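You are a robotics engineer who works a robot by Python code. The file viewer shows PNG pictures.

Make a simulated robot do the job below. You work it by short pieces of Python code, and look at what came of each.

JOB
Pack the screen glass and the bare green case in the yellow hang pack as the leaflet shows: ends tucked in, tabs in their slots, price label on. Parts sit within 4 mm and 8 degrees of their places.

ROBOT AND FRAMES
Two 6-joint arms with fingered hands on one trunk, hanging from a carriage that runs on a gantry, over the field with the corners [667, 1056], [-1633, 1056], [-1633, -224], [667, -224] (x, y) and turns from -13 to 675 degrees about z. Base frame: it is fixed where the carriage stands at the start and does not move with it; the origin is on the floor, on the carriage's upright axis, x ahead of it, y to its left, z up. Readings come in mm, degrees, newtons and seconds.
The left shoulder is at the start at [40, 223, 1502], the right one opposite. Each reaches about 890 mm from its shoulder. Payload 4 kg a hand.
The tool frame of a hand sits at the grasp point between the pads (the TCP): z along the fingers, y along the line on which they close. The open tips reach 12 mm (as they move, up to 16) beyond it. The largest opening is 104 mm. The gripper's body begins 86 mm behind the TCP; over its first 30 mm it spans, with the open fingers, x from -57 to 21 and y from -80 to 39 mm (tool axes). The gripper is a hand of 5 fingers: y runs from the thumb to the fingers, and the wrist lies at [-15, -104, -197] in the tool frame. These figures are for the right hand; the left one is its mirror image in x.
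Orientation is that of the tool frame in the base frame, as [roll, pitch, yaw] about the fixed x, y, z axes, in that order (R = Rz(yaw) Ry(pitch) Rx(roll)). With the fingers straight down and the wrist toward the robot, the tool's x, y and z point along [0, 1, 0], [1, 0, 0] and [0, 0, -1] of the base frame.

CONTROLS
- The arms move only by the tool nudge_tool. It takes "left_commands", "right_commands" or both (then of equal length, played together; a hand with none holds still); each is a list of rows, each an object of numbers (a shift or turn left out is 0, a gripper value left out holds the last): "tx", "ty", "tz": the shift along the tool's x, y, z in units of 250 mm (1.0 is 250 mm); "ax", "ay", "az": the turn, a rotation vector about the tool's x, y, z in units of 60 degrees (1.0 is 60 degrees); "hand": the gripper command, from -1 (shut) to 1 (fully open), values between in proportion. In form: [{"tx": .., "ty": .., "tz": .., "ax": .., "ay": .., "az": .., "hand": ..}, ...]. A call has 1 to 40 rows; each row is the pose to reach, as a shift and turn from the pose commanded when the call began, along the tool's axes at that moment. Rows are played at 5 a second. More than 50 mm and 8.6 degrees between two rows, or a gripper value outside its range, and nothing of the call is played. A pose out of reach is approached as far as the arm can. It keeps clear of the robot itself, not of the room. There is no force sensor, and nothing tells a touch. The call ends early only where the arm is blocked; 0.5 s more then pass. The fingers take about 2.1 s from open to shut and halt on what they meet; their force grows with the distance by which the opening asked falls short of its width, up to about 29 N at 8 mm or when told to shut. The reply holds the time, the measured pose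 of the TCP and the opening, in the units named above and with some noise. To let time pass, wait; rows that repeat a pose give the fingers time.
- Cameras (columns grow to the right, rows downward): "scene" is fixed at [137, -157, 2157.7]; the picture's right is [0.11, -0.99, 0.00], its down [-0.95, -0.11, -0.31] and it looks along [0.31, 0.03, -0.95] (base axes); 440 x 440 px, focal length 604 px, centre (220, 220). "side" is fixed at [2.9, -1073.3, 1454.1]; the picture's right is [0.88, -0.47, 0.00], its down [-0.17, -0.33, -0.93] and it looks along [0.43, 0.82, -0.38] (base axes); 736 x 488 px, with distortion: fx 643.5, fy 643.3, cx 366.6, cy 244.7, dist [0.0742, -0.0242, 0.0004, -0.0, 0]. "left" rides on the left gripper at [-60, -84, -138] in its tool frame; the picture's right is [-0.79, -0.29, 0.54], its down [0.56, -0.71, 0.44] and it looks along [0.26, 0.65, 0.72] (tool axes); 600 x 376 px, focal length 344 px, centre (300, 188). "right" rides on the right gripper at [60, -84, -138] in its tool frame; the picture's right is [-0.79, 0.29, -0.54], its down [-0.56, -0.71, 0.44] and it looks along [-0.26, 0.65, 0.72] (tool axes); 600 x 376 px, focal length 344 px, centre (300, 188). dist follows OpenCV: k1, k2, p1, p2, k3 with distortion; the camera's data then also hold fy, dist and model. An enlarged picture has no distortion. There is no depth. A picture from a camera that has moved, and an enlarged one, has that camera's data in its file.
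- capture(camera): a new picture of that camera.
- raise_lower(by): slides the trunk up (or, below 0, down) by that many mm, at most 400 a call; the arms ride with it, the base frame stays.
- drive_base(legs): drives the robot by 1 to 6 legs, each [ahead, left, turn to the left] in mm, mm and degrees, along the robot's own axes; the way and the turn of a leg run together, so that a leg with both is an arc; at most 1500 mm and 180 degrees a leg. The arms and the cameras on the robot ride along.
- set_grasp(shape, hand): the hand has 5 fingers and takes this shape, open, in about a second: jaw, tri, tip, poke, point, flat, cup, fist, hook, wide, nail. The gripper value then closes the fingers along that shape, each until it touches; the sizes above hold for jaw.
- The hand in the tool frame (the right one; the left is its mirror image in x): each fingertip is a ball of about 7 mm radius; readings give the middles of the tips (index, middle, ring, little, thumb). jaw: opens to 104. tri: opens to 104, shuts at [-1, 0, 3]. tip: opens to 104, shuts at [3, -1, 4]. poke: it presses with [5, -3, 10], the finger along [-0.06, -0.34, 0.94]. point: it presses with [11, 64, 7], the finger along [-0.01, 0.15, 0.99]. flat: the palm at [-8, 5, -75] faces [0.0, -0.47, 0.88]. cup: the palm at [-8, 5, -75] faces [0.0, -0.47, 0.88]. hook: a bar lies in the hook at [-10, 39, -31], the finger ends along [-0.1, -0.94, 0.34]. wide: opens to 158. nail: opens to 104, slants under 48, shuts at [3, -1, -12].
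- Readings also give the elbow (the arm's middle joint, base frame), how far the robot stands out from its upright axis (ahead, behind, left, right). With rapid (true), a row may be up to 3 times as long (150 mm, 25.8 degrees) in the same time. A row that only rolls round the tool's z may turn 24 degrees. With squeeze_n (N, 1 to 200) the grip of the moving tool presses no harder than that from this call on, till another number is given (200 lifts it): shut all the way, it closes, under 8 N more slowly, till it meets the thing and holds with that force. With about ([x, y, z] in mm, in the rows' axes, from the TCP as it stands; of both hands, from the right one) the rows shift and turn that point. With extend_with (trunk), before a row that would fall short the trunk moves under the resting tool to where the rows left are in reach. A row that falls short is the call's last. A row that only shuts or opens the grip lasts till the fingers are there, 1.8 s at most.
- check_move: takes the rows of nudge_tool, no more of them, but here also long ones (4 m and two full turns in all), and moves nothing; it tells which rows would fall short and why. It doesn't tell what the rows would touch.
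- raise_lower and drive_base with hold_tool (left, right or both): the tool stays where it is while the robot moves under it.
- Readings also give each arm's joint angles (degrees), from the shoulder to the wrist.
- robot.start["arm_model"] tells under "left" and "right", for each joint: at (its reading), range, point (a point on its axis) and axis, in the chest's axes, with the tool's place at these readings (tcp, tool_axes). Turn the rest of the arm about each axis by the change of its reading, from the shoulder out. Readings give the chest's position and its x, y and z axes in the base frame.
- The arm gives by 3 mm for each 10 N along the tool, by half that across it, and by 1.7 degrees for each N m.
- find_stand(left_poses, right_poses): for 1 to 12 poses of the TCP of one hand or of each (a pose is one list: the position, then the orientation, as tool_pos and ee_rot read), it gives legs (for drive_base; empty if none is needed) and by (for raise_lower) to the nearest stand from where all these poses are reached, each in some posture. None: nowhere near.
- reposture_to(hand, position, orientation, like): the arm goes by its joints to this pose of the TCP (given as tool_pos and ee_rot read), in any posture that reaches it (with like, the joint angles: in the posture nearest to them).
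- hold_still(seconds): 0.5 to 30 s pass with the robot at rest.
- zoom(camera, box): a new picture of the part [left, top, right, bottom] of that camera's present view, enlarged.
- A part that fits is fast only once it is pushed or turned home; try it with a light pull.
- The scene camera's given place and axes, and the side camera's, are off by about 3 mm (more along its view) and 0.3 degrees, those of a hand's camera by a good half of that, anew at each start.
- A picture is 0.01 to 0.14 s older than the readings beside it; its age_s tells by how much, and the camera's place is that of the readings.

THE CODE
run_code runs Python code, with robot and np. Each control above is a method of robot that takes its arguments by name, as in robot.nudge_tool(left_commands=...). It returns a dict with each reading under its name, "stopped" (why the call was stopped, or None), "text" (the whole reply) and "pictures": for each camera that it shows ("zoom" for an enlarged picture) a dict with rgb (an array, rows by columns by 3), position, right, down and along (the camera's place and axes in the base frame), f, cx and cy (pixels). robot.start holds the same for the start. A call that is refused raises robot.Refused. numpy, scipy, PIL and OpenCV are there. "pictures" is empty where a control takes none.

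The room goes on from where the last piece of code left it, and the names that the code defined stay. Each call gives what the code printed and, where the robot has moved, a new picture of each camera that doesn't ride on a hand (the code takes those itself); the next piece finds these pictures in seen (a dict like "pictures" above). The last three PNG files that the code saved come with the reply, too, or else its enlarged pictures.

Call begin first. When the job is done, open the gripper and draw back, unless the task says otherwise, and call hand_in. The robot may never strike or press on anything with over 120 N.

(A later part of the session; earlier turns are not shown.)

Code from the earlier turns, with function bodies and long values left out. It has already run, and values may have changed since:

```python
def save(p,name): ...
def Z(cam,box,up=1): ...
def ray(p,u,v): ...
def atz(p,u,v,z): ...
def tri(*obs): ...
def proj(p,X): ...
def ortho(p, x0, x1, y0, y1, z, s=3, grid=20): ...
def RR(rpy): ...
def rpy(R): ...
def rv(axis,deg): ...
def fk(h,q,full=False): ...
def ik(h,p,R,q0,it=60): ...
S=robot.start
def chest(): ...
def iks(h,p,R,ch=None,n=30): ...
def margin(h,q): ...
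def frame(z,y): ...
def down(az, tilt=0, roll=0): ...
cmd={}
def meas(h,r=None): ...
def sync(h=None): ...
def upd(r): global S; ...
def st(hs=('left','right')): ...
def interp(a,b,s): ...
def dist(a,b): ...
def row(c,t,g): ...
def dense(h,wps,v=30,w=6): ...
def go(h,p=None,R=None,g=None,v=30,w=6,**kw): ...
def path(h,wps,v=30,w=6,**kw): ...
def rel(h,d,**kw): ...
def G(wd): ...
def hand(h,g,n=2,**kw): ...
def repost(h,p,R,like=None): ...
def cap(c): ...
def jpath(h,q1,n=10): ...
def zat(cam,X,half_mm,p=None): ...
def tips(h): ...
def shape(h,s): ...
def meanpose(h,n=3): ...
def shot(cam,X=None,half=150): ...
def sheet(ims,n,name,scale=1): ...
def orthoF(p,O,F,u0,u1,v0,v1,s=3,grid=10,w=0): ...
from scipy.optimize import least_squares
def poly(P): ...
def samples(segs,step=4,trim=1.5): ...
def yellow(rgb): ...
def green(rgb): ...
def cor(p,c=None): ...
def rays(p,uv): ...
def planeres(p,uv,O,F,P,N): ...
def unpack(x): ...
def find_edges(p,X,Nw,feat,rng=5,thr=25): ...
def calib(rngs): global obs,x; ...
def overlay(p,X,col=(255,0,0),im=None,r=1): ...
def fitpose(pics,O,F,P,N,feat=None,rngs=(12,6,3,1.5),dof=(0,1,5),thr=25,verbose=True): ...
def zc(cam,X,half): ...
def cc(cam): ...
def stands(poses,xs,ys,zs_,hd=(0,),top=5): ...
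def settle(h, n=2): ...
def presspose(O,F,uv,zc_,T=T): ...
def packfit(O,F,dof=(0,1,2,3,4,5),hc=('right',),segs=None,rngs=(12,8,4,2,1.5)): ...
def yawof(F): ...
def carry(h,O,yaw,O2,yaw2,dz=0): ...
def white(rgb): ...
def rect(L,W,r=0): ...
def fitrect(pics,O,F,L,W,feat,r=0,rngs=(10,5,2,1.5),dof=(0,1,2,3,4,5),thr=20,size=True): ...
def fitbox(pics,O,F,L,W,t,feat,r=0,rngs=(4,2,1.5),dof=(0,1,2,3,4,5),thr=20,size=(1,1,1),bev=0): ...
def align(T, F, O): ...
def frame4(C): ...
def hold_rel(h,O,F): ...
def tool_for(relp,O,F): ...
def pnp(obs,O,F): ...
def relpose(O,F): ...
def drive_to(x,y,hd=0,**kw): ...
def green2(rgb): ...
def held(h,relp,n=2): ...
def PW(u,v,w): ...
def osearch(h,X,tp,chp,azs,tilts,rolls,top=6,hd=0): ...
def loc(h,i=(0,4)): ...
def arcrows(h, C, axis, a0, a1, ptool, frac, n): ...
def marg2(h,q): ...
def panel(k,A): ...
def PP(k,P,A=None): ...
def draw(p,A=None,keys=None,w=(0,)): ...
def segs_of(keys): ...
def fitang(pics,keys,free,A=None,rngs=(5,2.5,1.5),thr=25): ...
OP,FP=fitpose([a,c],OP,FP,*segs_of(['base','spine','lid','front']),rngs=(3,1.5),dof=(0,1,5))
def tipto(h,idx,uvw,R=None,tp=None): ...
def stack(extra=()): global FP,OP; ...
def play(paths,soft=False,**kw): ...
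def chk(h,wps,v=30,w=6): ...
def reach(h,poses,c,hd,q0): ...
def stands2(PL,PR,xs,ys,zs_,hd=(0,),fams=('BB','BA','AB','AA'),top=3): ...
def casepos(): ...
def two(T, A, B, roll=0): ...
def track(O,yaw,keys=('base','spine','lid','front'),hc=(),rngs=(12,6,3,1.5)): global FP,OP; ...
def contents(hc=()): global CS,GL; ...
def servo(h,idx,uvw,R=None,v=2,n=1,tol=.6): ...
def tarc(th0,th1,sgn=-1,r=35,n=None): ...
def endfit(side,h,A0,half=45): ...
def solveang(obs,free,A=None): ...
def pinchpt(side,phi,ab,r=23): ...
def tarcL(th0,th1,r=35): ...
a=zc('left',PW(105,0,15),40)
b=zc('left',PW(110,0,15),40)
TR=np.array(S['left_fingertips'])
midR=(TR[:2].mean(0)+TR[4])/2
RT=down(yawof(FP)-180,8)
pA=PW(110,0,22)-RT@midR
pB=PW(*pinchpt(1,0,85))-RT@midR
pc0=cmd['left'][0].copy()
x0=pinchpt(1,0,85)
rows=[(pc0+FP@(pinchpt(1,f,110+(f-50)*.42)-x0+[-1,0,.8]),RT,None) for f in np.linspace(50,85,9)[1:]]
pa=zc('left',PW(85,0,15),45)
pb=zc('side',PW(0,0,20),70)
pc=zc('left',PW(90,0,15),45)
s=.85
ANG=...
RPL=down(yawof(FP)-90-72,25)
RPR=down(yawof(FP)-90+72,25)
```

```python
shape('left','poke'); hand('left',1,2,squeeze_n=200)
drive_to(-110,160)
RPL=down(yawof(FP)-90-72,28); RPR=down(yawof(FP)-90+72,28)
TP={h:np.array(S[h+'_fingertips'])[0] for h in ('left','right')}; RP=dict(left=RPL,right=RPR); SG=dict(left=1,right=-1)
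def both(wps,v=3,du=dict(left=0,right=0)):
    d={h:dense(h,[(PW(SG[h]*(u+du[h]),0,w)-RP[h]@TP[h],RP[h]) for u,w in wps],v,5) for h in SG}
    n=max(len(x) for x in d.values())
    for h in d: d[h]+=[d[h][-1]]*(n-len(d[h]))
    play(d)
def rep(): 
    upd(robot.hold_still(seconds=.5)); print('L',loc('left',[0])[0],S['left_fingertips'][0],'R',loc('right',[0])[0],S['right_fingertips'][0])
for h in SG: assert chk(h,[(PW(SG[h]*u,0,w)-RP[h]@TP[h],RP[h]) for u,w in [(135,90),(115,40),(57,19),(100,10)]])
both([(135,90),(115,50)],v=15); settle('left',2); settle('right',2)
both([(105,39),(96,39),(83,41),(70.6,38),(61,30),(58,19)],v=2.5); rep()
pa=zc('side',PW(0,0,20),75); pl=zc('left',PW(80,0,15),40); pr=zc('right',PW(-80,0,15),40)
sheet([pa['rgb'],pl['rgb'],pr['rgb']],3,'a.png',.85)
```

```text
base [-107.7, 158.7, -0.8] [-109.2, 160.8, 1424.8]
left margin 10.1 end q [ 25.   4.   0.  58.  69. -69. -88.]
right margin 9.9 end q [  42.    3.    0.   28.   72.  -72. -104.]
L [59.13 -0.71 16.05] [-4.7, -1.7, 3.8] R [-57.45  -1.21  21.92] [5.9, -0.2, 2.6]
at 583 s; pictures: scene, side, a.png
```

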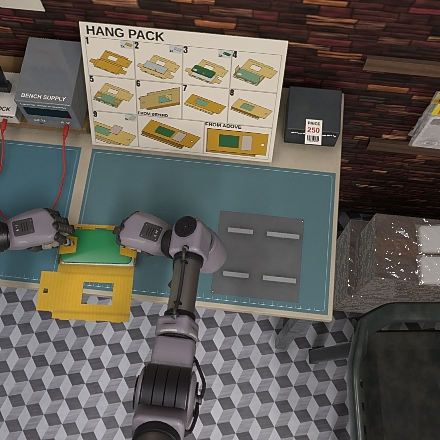

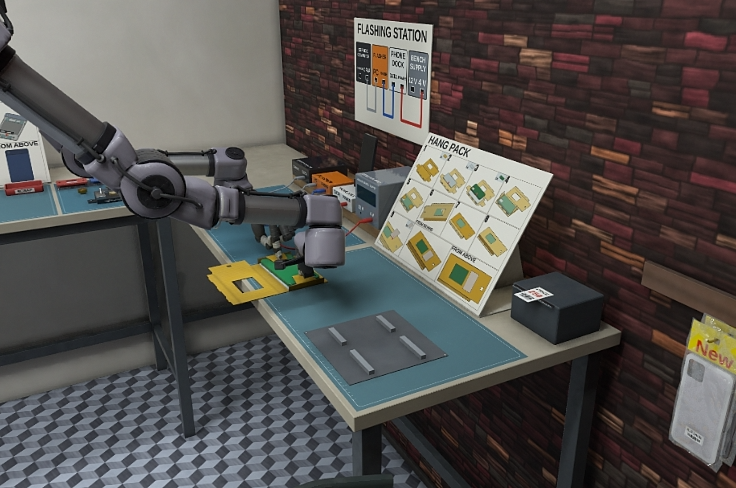

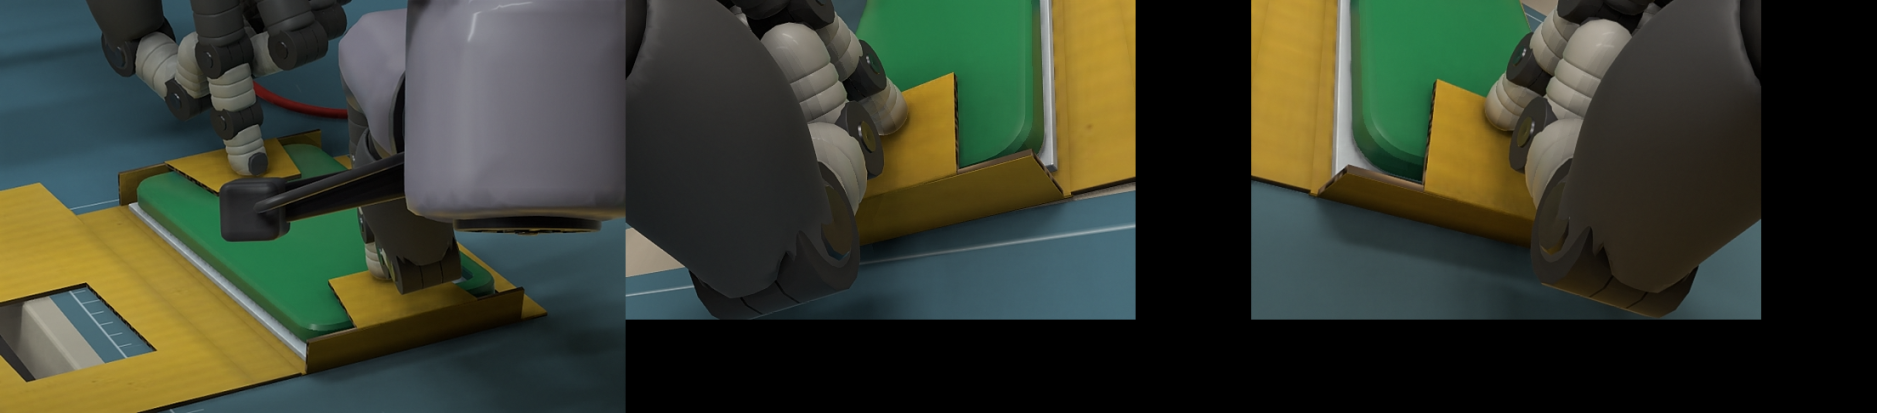

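```python
settle('left',2); settle('right',2)
both([(62,18),(75,17.5),(85,15.5)],v=1.5); rep(); upd(robot.hold_still(seconds=2))
pl=zc('left',PW(85,0,12),40); pr=zc('right',PW(-85,0,12),40)
both([(88,25),(110,45)],v=3); both([(140,70)],v=15); upd(robot.hold_still(seconds=.5))
pl2=zc('left',PW(75,0,15),45); pr2=zc('right',PW(-75,0,15),45)
sheet([pl['rgb'],pr['rgb'],pl2['rgb'],pr2['rgb']],2,'a.png')
```

```text
L [77.98 -1.49 17.16] [-6.0, 2.8, 3.8] R [-99.77   2.52  14.67] [3.9, -12.1, -2.7]
at 597 s; pictures: scene, side, a.png
```

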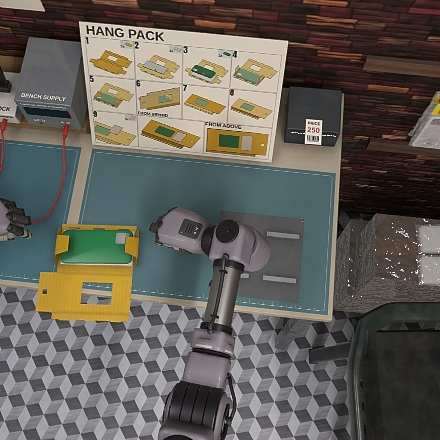

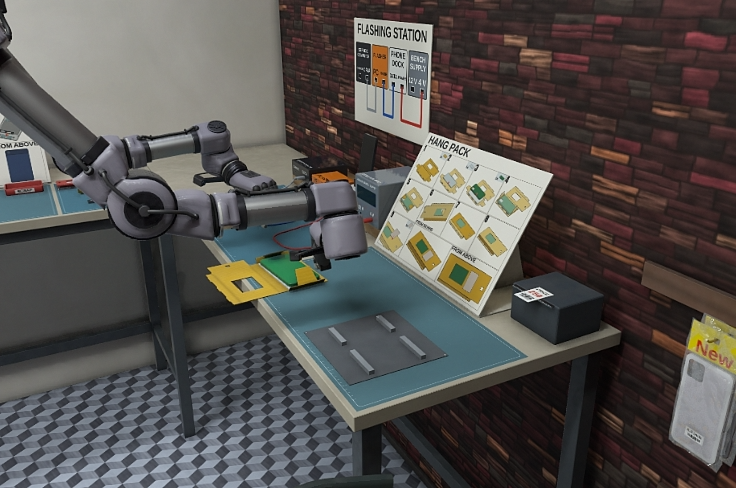

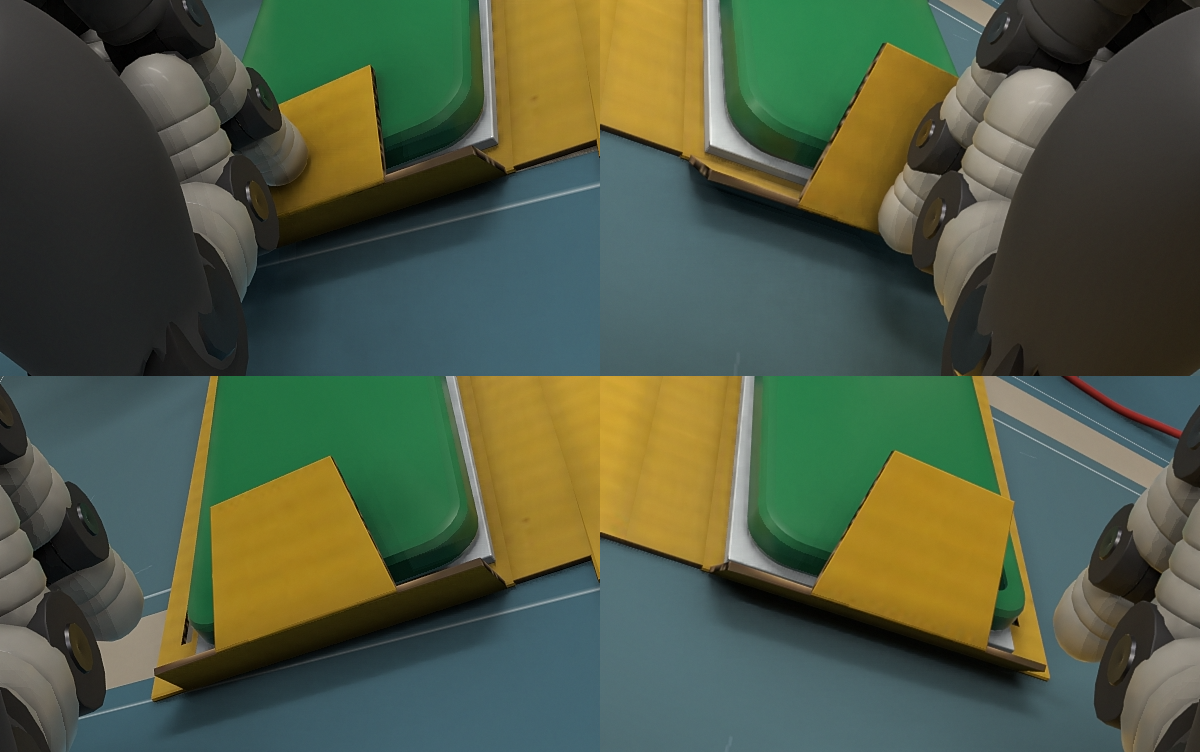

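```python
def solve2(obs,free,A=None,shift=True):
    A=dict(A or ANG)
    def fn(y):
        B=dict(A);B.update(zip(free,y[3:])); r=[]
        for p,k,P,uv in obs:
            X=PP(k,P,B)+y[:3]; r+=list((proj(p,X)[0]-uv)*((X-p['position'])@p['along'])/p['f'])
        return np.r_[r,y[:3]*(.15 if shift else 9)]
    s=least_squares(fn,np.r_[0,0,0,[A[k] for k in free]]); A.update(zip(free,s.x[3:])); print({k:round(float(A[k]),1) for k in free},'shift',s.x[:3],'res mm',np.abs(s.fun[:-3]).max().round(2)); return A
track(OP,yawof(FP),rngs=(6,3,1.5)); contents(); print(S['right_fingertips'][0],S['left_fingertips'][0])
def endobs(p,s,pk):
    w,t=('wallP','tongP') if s>0 else ('wallN','tongN')
    M=dict(b1=('base',[s*83.6,42.9,0]),b2=('base',[s*83.6,-51.85,0]),w1=(w,[s*97.3,41.4,-1.4]),w2=(w,[s*97.3,-41.4,-1.4]),t1=(t,[s*133.25,17,-1.4]),t2=(t,[s*133.25,-17,-1.4]),r1=(t,[s*97.3,22.9,-1.4]),r2=(t,[s*97.3,-22.9,-1.4]))
    return [(p,*M[k],uv) for k,uv in pk.items()]
ANG=solve2(endobs(pl2,1,dict(b1=(513,207),b2=(152,322),w1=(484,189),w2=(155,295),t1=(330,81),t2=(211,131),r1=(395,215),r2=(215,274))),['wallP','tongP'],dict(ANG,tongP=70))
ANG=solve2(endobs(pr2,-1,dict(b1=(104,194),b2=(449,302),w1=(125,193),w2=(446,294),t1=(294,75),t2=(413,125),r1=(214,217),r2=(386,272))),['wallN','tongN'],dict(ANG,tongN=80))
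save(draw(zc('side',PW(0,0,15),70),keys=['wallP','tongP','wallN','tongN'],w=(-1.4,)),'a.png')
```

```text
fit [457.34 162.33 863.4 ] [ 0.    0.   94.53] n 361 / 462 med 0.25 0.09
case [ 0.67 -0.54] 1.45 glass [-1.27  0.66] 0.6
[5.7, -0.8, 3.1] [-4.9, 0.8, 3.3]
{'wallP': 70.7, 'tongP': 81.6} shift [1.84 0.42 0.51] res mm 0.89
{'wallN': 53.3, 'tongN': 80.5} shift [ 1.11 -0.94  0.78] res mm 0.78
at 597 s; pictures: a.png
```

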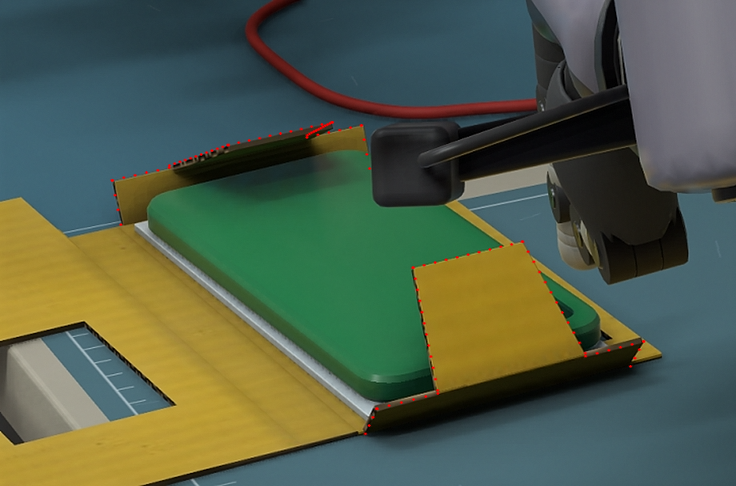

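```python
both([(175,80)],v=15)
for h in SG: shape(h,'tip'); hand(h,G(46),3,squeeze_n=200)
TP={h:np.array(S[h+'_fingertips'])[4] for h in SG}; RP=dict(left=down(yawof(FP)-90-84,34),right=down(yawof(FP)-90+84,34))
def rep(): 
    upd(robot.hold_still(seconds=.5)); print('L',loc('left',[4])[0],S['left_fingertips'][4],'R',loc('right',[4])[0],S['right_fingertips'][4])
for h in SG: assert chk(h,[(PW(SG[h]*u,0,w)-RP[h]@TP[h],RP[h]) for u,w in [(150,60),(112,10),(82,12)]])
both([(150,60),(120,16)],v=12); settle('left',2); settle('right',2)
both([(110,9.5)],v=3); settle('left',2); settle('right',2); rep()
both([(100,9),(91,10)],v=1.5); rep()
both([(84,11.5)],v=1); rep()
pl=zc('left',PW(85,10,12),35); pr=zc('right',PW(-85,10,12),35)
sheet([pl['rgb'],pr['rgb']],2,'a.png')
```

```text
left margin 13.3 end q [  35.    2.    0.   42.   75.  -77. -100.]
ik fails at 2 [469.8   36.73 943.53] [  47.24    6.17    0.     28.51   74.41  -89.02 -105.06]
Traceback (most recent call last):
  File "code95", line 7, in <module>
    for h in SG: assert chk(h,[(PW(SG[h]*u,0,w)-RP[h]@TP[h],RP[h]) for u,w in [(150,60),(112,10),(82,12)]])
                        ~~~^^^^^^^^^^^^^^^^^^^^^^^^^^^^^^^^^^^^^^^^^^^^^^^^^^^^^^^^^^^^^^^^^^^^^^^^^^^^^^^^
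AssertionError
at 604 s; pictures: scene, side
```

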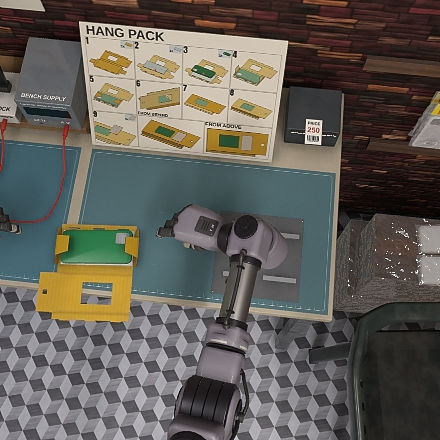

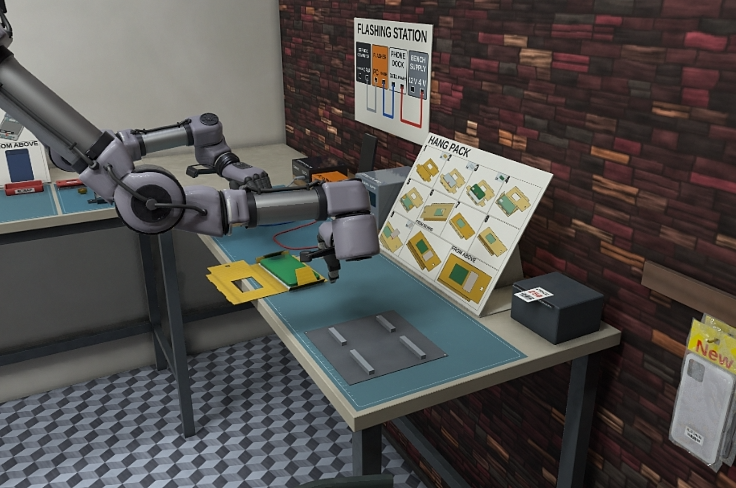

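```python
drive_to(-55,160)
for h in SG: assert chk(h,[(PW(SG[h]*u,0,w)-RP[h]@TP[h],RP[h]) for u,w in [(150,60),(112,10),(82,12)]])
both([(150,60),(120,16)],v=12); settle('left',2); settle('right',2)
both([(110,9.5)],v=3); settle('left',2); settle('right',2); rep()
both([(100,9),(91,10)],v=1.5); rep()
both([(84,11.5)],v=1); rep()
pl=zc('left',PW(85,10,12),35); pr=zc('right',PW(-85,10,12),35)
sheet([pl['rgb'],pr['rgb']],2,'a.png')
```

```text
base [-57.7, 157.5, -0.8] [-56.2, 159.5, 1425.2]
left margin 13.5 end q [ 20.   2.   0.  66.  74. -79. -91.]
right margin 11.1 end q [  32.    0.    0.   46.   72.  -86. -101.]
L [110.59  -0.56   9.62] [-0.2, -31.2, 3.0] R [-111.34    0.1     8.32] [0.0, -31.1, 3.3]
L [90.88 -1.93  8.6 ] [-0.7, -31.7, 3.5] R [-90.72  -1.32   9.36] [0.0, -31.1, 3.3]
L [87.13  0.19  9.31] [0.1, -32.6, 3.9] R [-86.09   0.73  10.85] [0.6, -31.9, 3.9]
at 621 s; pictures: scene, side, a.png
```

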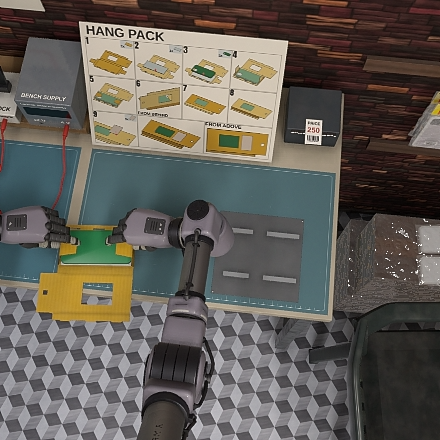

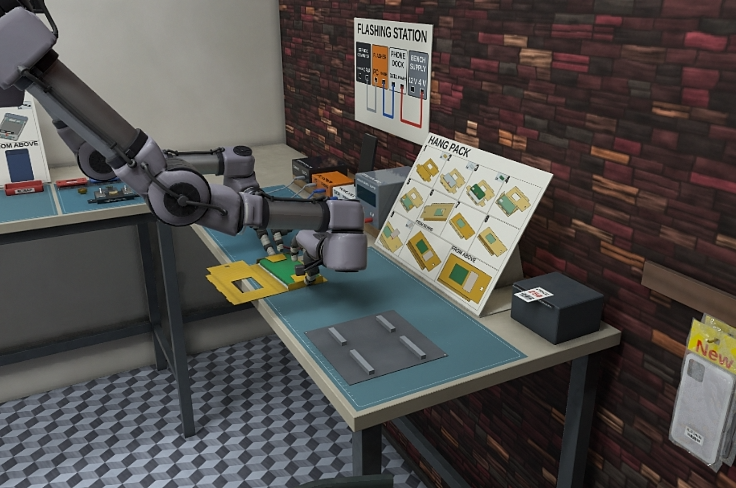

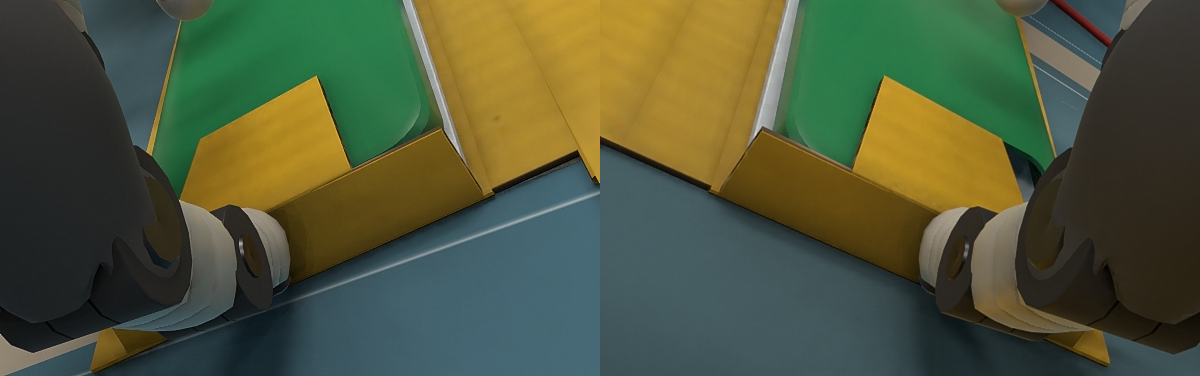

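```python
solve2(endobs(pl,1,dict(b1=(492,192),b2=(92,371),w1=(443,131),t1=(317,76),t2=(199,140),r1=(352,171))),['wallP','tongP'],dict(ANG,wallP=110,tongP=70))
solve2(endobs(pr,-1,dict(b1=(110,189),b2=(509,363),w1=(160,132),t1=(284,76),t2=(403,140),r1=(252,172))),['wallN','tongN'],dict(ANG,wallN=110,tongN=70))
both([(82,12.5)],v=1); rep(); upd(robot.hold_still(seconds=2))
pl=zc('left',PW(85,10,12),35); pr=zc('right',PW(-85,10,12),35)
both([(100,13)],v=2); both([(125,40)],v=8); upd(robot.hold_still(seconds=.5))
pl2=zc('left',PW(75,0,15),45); pr2=zc('right',PW(-75,0,15),45)
sheet([pl['rgb'],pr['rgb'],pl2['rgb'],pr2['rgb']],2,'a.png')
```

```text
{'wallP': 111.3, 'tongP': 67.0} shift [0.65 1.04 0.3 ] res mm 0.36
{'wallN': 102.5, 'tongN': 76.6} shift [0.72 0.14 0.62] res mm 0.43
L [84.95 -0.94 11.12] [-0.6, -32.9, 2.6] R [-87.01  -0.72  11.16] [0.0, -32.9, 2.5]
at 630 s; pictures: scene, side, a.png
```

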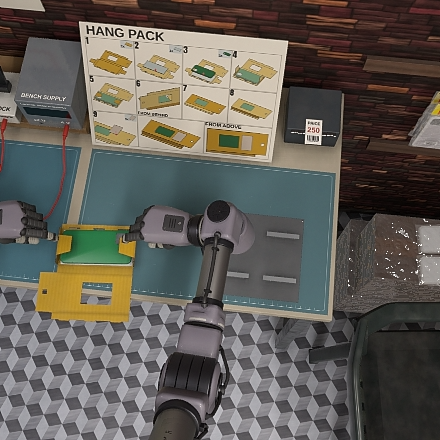

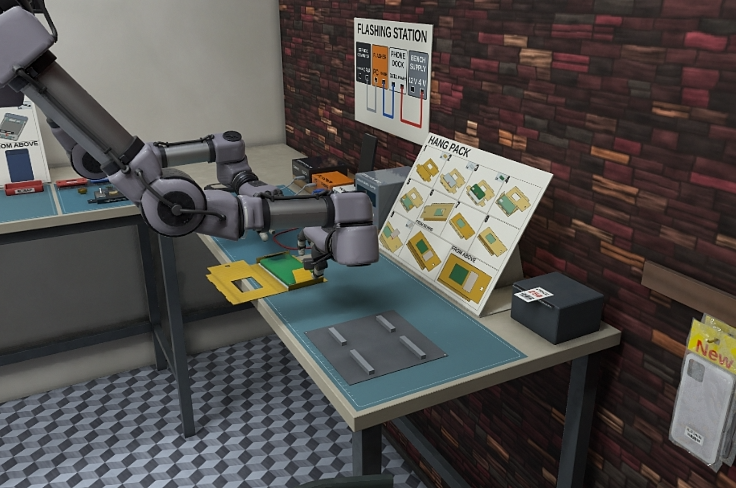

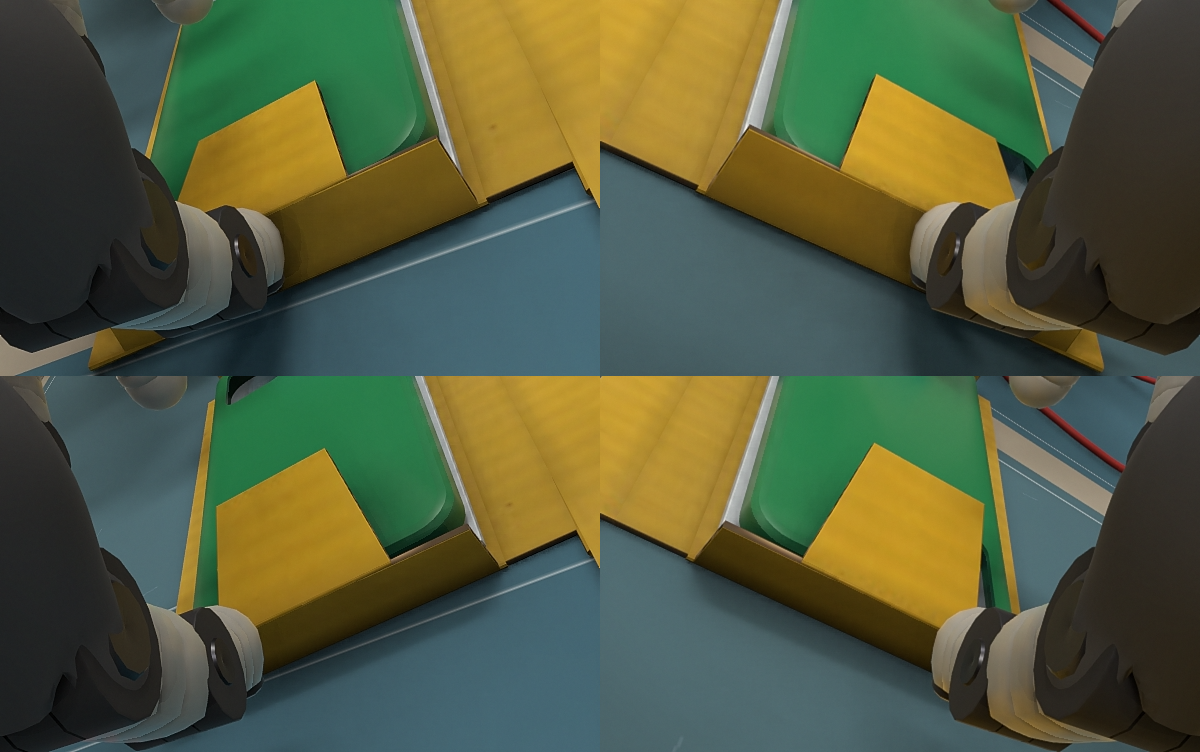

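```python
track(OP,yawof(FP),rngs=(6,3,1.5)); contents()
solve2(endobs(pl,1,dict(b1=(486,202),b2=(90,368),w1=(438,141),t1=(315,82),t2=(198,142),r1=(347,178))),['wallP','tongP'],dict(ANG,wallP=110,tongP=70))
solve2(endobs(pr,-1,dict(b1=(97,189),b2=(504,370),w1=(149,128),t1=(277,75),t2=(396,139),r1=(241,170))),['wallN','tongN'],dict(ANG,wallN=110,tongN=70))
ANG=solve2(endobs(pl2,1,dict(b1=(505,188),w1=(473,152),t1=(325,73),t2=(216,130),r1=(390,187))),['wallP','tongP'],dict(ANG,wallP=85,tongP=80))
ANG=solve2(endobs(pr2,-1,dict(b1=(88,182),w1=(123,149),t1=(274,68),t2=(384,126),r1=(203,185))),['wallN','tongN'],dict(ANG,wallN=85,tongN=80))
both([(190,80)],v=15)
ps=zc('side',PW(0,0,15),70)
save(draw(ps,keys=['wallP','tongP','wallN','tongN'],w=(-1.4,)),'a.png')
```

```text
fit [457.   162.13 863.4 ] [ 0.    0.   94.32] n 339 / 462 med 0.26 0.04
case [ 0.78 -0.44] 1.32 glass [-1.01  0.7 ] 0.51
{'wallP': 111.2, 'tongP': 66.9} shift [ 2.24  0.02 -1.  ] res mm 0.62
{'wallN': 107.2, 'tongN': 72.3} shift [-0.57 -2.33  0.72] res mm 0.34
{'wallP': 85.7, 'tongP': 71.4} shift [ 1.14  0.95 -0.81] res mm 0.45
{'wallN': 83.8, 'tongN': 69.4} shift [ 0.39 -0.49 -1.01] res mm 0.49
at 631 s; pictures: scene, side, a.png
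```

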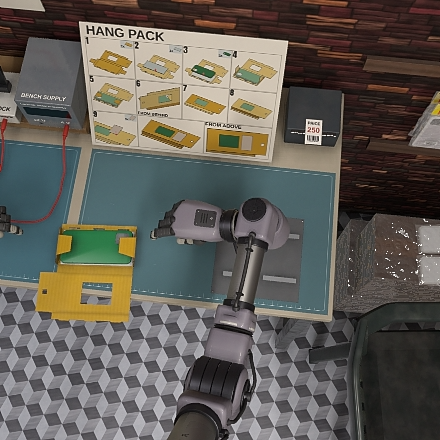

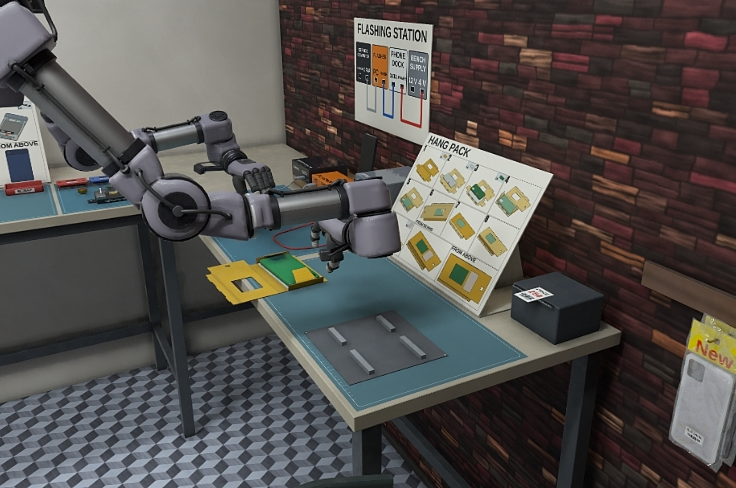

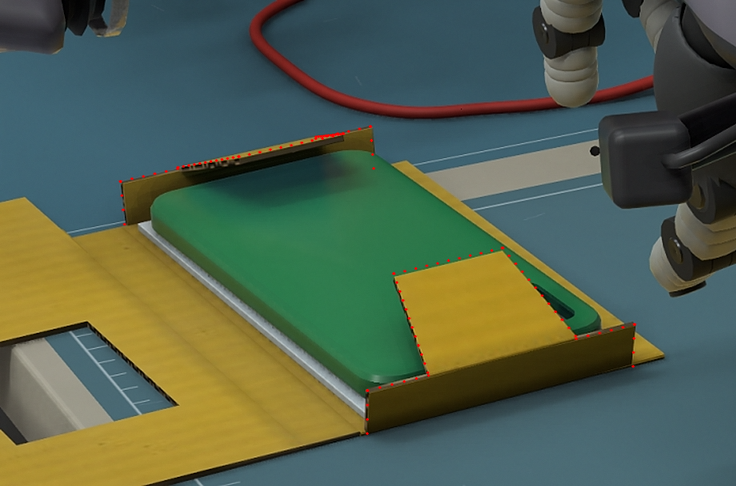

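```python
both([(110,55),(77,42)],v=12); settle('left',2); settle('right',2)
both([(76,26),(76,17)],v=2); rep(); upd(robot.hold_still(seconds=8))
pl=zc('left',PW(75,10,12),40); pr=zc('right',PW(-75,10,12),40)
both([(77,35)],v=3); both([(125,45)],v=8); upd(robot.hold_still(seconds=.5))
pl2=zc('left',PW(75,0,15),45); pr2=zc('right',PW(-75,0,15),45)
both([(190,80)],v=15); ps=zc('side',PW(0,0,15),70)
track(OP,yawof(FP),rngs=(6,3,1.5)); contents()
sheet([pl['rgb'],pr['rgb'],pl2['rgb'],pr2['rgb']],2,'a.png')
```

```text
L [72.64  1.86 21.8 ] [-1.6, -27.5, 2.7] R [-72.88   0.18  21.48] [1.1, -29.3, 3.2]
fit [457.24 161.72 863.4 ] [ 0.   0.  94.1] n 374 / 462 med 0.24 0.07
case [ 1.02 -0.3 ] 1.23 glass [-1.05  0.77] 0.5
at 653 s; pictures: scene, side, a.png
```

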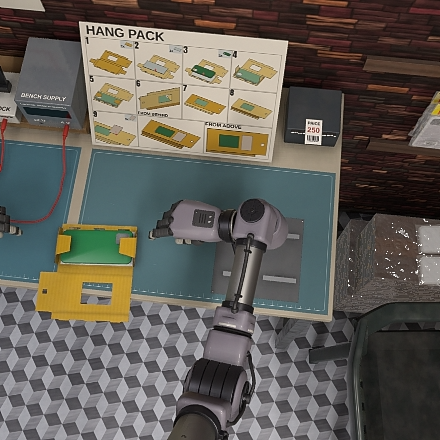

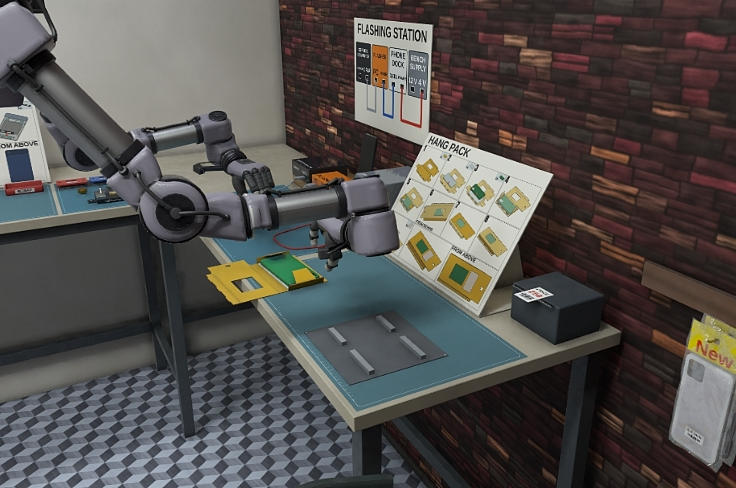

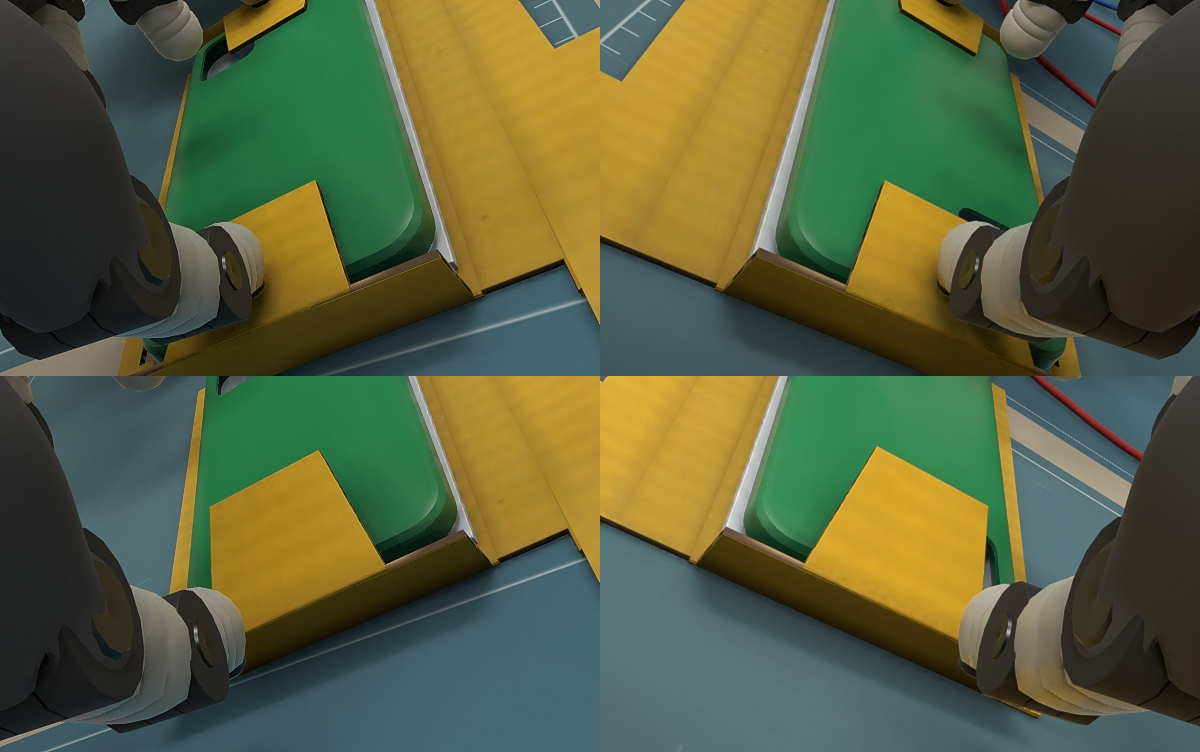

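```python
solve2(endobs(pl,1,dict(b1=(482,294),w1=(441,253),t1=(316,181),r1=(350,290))),['wallP','tongP'],dict(ANG,wallP=90,tongP=90))
solve2(endobs(pr,-1,dict(b1=(116,289),w1=(155,252),t1=(285,181),r1=(247,288))),['wallN','tongN'],dict(ANG,wallN=90,tongN=90))
ANG=solve2(endobs(pl2,1,dict(b1=(498,185),w1=(466,158),t1=(318,75),t2=(210,131),r1=(385,191))),['wallP','tongP'],dict(ANG,wallP=85,tongP=80))
ANG=solve2(endobs(pr2,-1,dict(b1=(90,185),w1=(123,156),t1=(278,71),t2=(388,130),r1=(204,190))),['wallN','tongN'],dict(ANG,wallN=85,tongN=80))
save(draw(ps,keys=['wallP','tongP','wallN','tongN'],w=(-1.4,)),'a.png')
```

```text
{'wallP': 87.2, 'tongP': 93.6} shift [ 0.7  2.2 -0.6] res mm 0.58
{'wallN': 84.3, 'tongN': 96.1} shift [ 0.58 -1.11 -0.09] res mm 0.44
{'wallP': 77.5, 'tongP': 80.3} shift [2.06 0.28 0.1 ] res mm 0.22
{'wallN': 79.6, 'tongN': 75.8} shift [ 0.66 -0.56 -0.41] res mm 0.2
at 653 s; pictures: a.png
```

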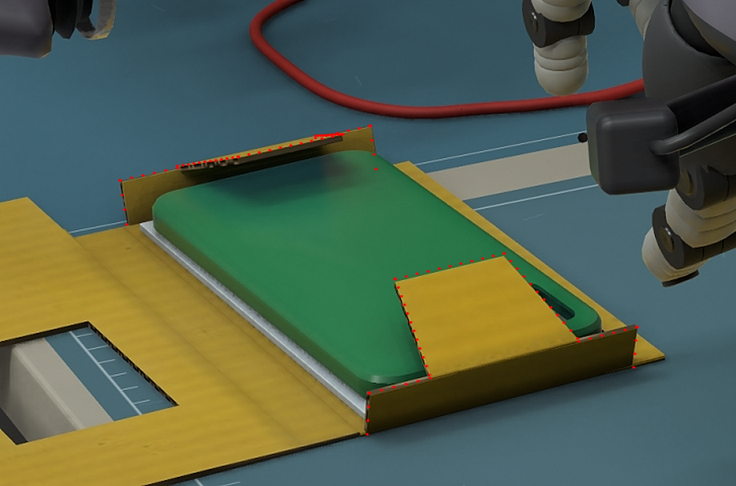

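```python
both([(200,130)],v=15)
for h in SG: shape(h,'point')
TP={h:np.array(S[h+'_fingertips'])[0] for h in SG}; print(S['right_fingertips'],S['left_fingertips'])
yw=yawof(FP)
def lidball(ang,r,u=0): a=np.radians(ang); return PW(u,42.9+r*np.cos(a),-.7+r*np.sin(a))
def Lp(X,tilt,az=-30): R=down(yw-90+az,tilt); return (X-R@TP['left'],R)
def Rp(X,tilt=24,az=86): R=down(yw-90+az,tilt); return (X-R@TP['right'],R)
PLs=[Lp(lidball(-10,130),55),Lp(lidball(0,106),55),Lp(lidball(45,100),48),Lp(lidball(90,97),38),Lp(lidball(135,92),22),Lp(PW(0,-33,22),12)]
stands2(PLs,[Rp(PW(-60,5,18)),Rp(PW(-120,-10,40))],(-200,-140,-80),(0,40,80),(1300,1380,1450),fams=('BB',),top=6)
```

```text
[[12.1, 65.9, -1.7], [-10.2, -7.5, -54.8], [-25.8, -10.4, -56.9], [-42.8, -10.6, -60.9], [19.5, 32.6, -27.6]] [[-10.9, 61.2, -0.7], [9.7, -6.9, -57.7], [25.6, -10.0, -62.3], [41.7, -10.8, -66.4], [-17.8, 30.9, -26.6]]
BB (3.3, -80, 40, 1380, 0, [3, -8, 98, 16, -57, -32], [41, -2, 41, 60, -85, -96])
BB (1.3, -80, 40, 1300, 0, [5, -10, 110, 13, -71, -28], [35, -2, 66, 59, -95, -80])
BB (-0.3, -80, 0, 1380, 0, [3, -1, 99, 22, -57, -31], [42, -6, 39, 57, -82, -96])
BB (-2.6, -80, 0, 1300, 0, [5, -1, 111, 19, -71, -25], [36, -7, 65, 55, -93, -79])
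BB (-3.4, -80, 80, 1380, 0, [3, -14, 97, 10, -56, -33], [42, 2, 40, 62, -87, -98])
BB (-7.1, -80, 80, 1300, 0, [5, -18, 108, 6, -70, -31], [36, 2, 65, 63, -96, -81])
at 657 s; pictures: scene, side
```

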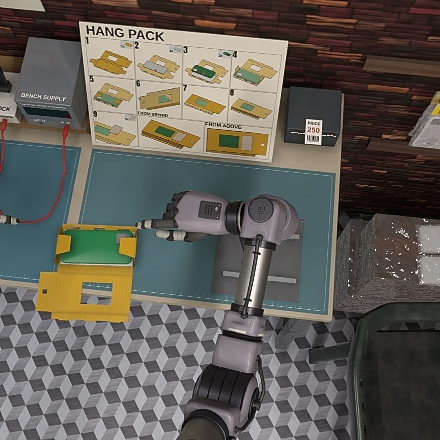

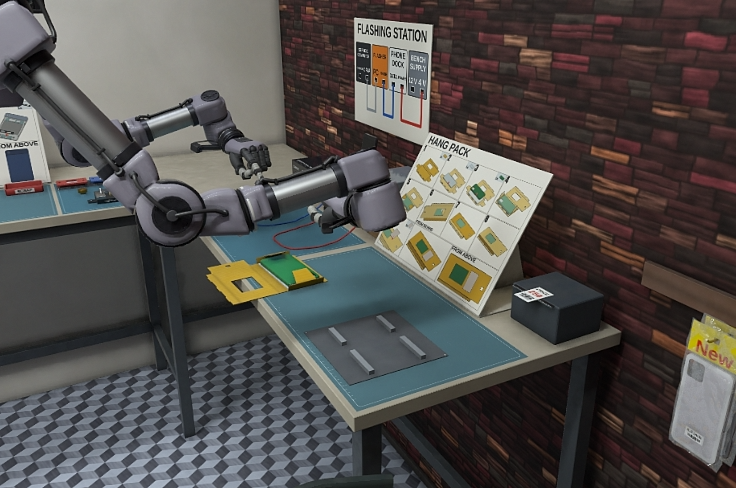

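```python
rel('left',[-20,30,20]); rel('right',[-20,60,20])
drive_to(-80,35); upd(robot.raise_lower(by=-35)); sync()
for h in SG: hand(h,1,2,squeeze_n=200)
TP={h:np.array(S[h+'_fingertips'])[0] for h in SG}; print(TP); st()
t=Lp(PW(20,150,120),30); assert chk('left',[t]); go('left',*t,v=15,w=4); upd(robot.hold_still(seconds=.5))
X=cmd['left'][0]; p=zc('side',X+[-20,0,20],95)
im=overlay(p,tips('left'),r=2)
save(im,'a.png')
```

```text
base [-79.0, 36.7, -0.7] [-80.0, 37.5, 1425.3]
{'left': array([-10.9,  61.2,  -0.7]), 'right': array([11.2, 63.9, -0.1])}
left t 663.0 p [402.2 243.7 998.5] rpy [146.3   0.1  10.6] w 96.0 err [ 0.  -0.1 -0.1] [0. 0. 0.] q [ 12.  28.   0.  94.  96. -83. -70.]
right t 663.0 p [427.7 -75.4 999.1] rpy [146.2   0.  178.3] w 0.0 err [ 0.1  0.2 -0.1] [0. 0. 0.] q [ 23.   8.   0.  86.  80. -96. -72.]
left margin 8.8 end q [-36.  -2.   0. 134.  37. -41. -43.]
at 667 s; pictures: scene, side, a.png
```

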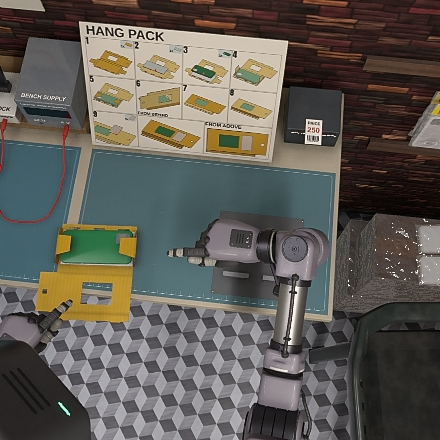

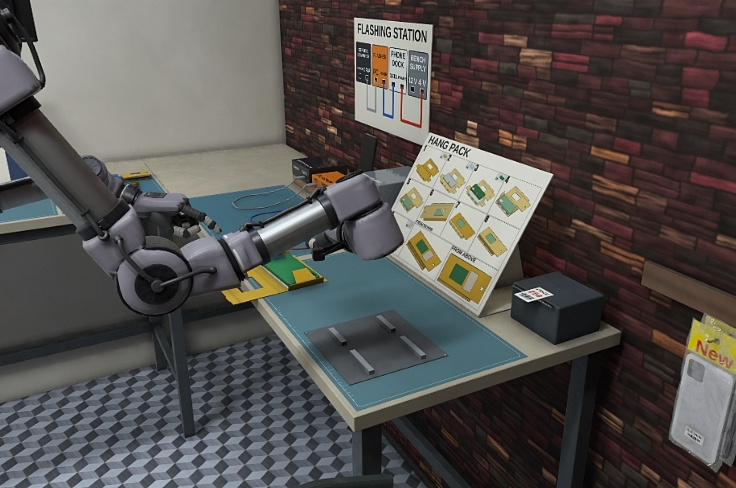

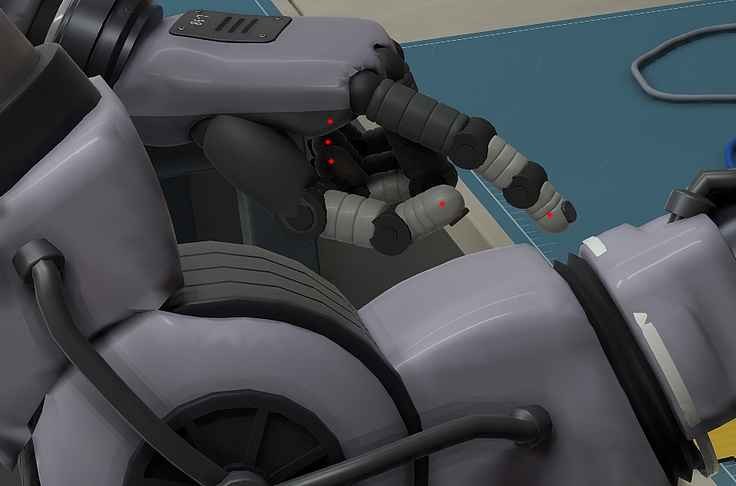

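```python
track(OP,yawof(FP),rngs=(3,1.5)); yw=yawof(FP)
wr=[Rp(PW(-62,4,70),16),Rp(PW(-62,4,34),16)]
wl=[Lp(PW(0,200,90),45),Lp(PW(0,195,-5),58),Lp(PW(0,185,-25),58)]
assert chk('right',wr+[Rp(PW(-62,4,12),16)]) and chk('left',wl+[Lp(PW(0,152,-22),58),Lp(lidball(0,106),58),Lp(lidball(45,100),48),Lp(lidball(90,97),38)])
path('right',wr,v=15); settle('right',2); go('right',*Rp(PW(-62,4,21),16),v=3); upd(robot.hold_still(seconds=.5)); st('right'); print(loc('right',[0]))
go('right',*Rp(PW(-62,4,13),16),v=1.5); upd(robot.hold_still(seconds=.5)); st('right'); print(loc('right',[0]),S['right_fingertips'][0])
path('left',wl,v=15,w=4); settle('left',2); go('left',*Lp(PW(0,152,-22),58),v=5); upd(robot.hold_still(seconds=.5)); print(loc('left',[0]))
sheet([cc('left')['rgb'],cc('right')['rgb']],2,'a.png')
```

```text
fit [457.27 161.72 863.4 ] [ 0.    0.   94.06] n 326 / 462 med 0.23 0.08
right margin -1.8 end q [ 38. -11.   0.  42.  45. -79. -93.]
Traceback (most recent call last):
  File "code103", line 5, in <module>
    assert chk('right',wr+[Rp(PW(-62,4,12),16)]) and chk('left',wl+[Lp(PW(0,152,-22),58),Lp(lidball(0,106),58),Lp(lidball(45,100),48),Lp(lidball(90,97),38)])
           ^^^^^^^^^^^^^^^^^^^^^^^^^^^^^^^^^^^^^^^^^^^^^^^^^^^^^^^^^^^^^^^^^^^^^^^^^^^^^^^^^^^^^^^^^^^^^^^^^^^^^^^^^^^^^^^^^^^^^^^^^^^^^^^^^^^^^^^^^^^^^^^^^^
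AssertionError
at 667 s; pictures: 969_zoom.png, 970_zoom.png
```

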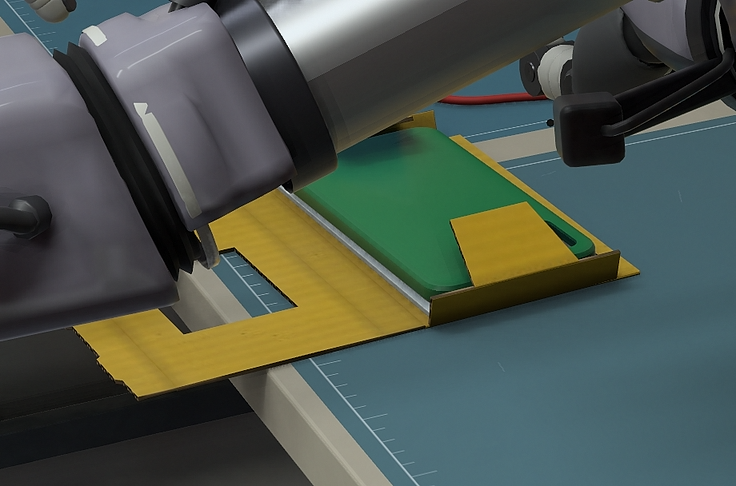

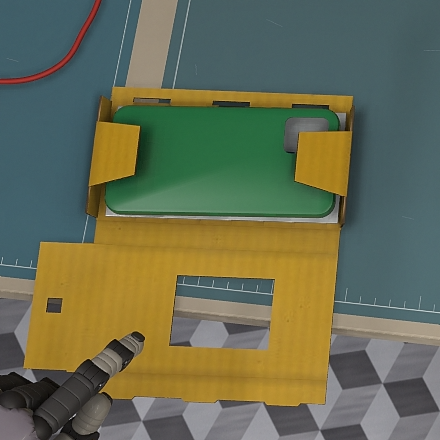

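```python
drive_to(-80,66); UP=18
def Lp(X,tilt,az=-35): R=down(yw-90+az,tilt); return (X-R@TP['left'],R)
def lidball(ang,r,u=UP): a=np.radians(ang); return PW(u,42.9+r*np.cos(a),-.7+r*np.sin(a))
wr=[Rp(PW(-62,4,70),17),Rp(PW(-62,4,34),17)]
wl=[Lp(PW(UP,200,90),45),Lp(PW(UP,195,-5),58),Lp(PW(UP,185,-25),58)]
okr=chk('right',wr+[Rp(PW(-62,4,12),17)]); okl=chk('left',wl+[Lp(PW(UP,152,-22),58),Lp(lidball(0,106),58),Lp(lidball(45,100),48),Lp(lidball(90,97),38),Lp(lidball(135,92),22),Lp(PW(UP,-33,22),12)])
assert okr and okl
path('right',wr,v=15); settle('right',2); go('right',*Rp(PW(-62,4,21),17),v=3); upd(robot.hold_still(seconds=.5)); st('right'); print(loc('right',[0]))
go('right',*Rp(PW(-62,4,13),17),v=1.5); upd(robot.hold_still(seconds=.5)); st('right'); print(loc('right',[0]),S['right_fingertips'][0])
path('left',wl,v=15,w=4); settle('left',2); go('left',*Lp(PW(UP,152,-22),58),v=5); upd(robot.hold_still(seconds=.5)); print(loc('left',[0]))
sheet([cc('left')['rgb'],cc('right')['rgb']],2,'a.png')
```

```text
base [-80.9, 66.7, -0.8] [-78.2, 68.9, 1393.1]
right margin 2.0 end q [ 37.  -8.   0.  45.  48. -81. -94.]
left margin 5.5 end q [  3.  -6.   0.  96.  22. -57. -37.]
right t 674.1 p [471.6  39.6 867.6] rpy [ 162.9   -0.1 -179.9] w 0.0 err [2.66 1.08 1.98] [0.1  0.1  0.04] q [ 36.  -8.   0.  48.  48. -83. -92.]
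[[-61.15   1.28  23.1 ]]
right t 676.1 p [469.5  38.8 860.3] rpy [162.6   0.  180. ] w 0.0 err [0.56 0.28 2.68] [ 0.4   0.   -0.06] q [ 37.  -8.   0.  45.  49. -82. -93.]
[[-62.03   3.88  16.99]] [11.7, 64.0, -1.0]
[[ 19.33 151.05 -21.04]]
at 683 s; pictures: scene, side, a.png
```

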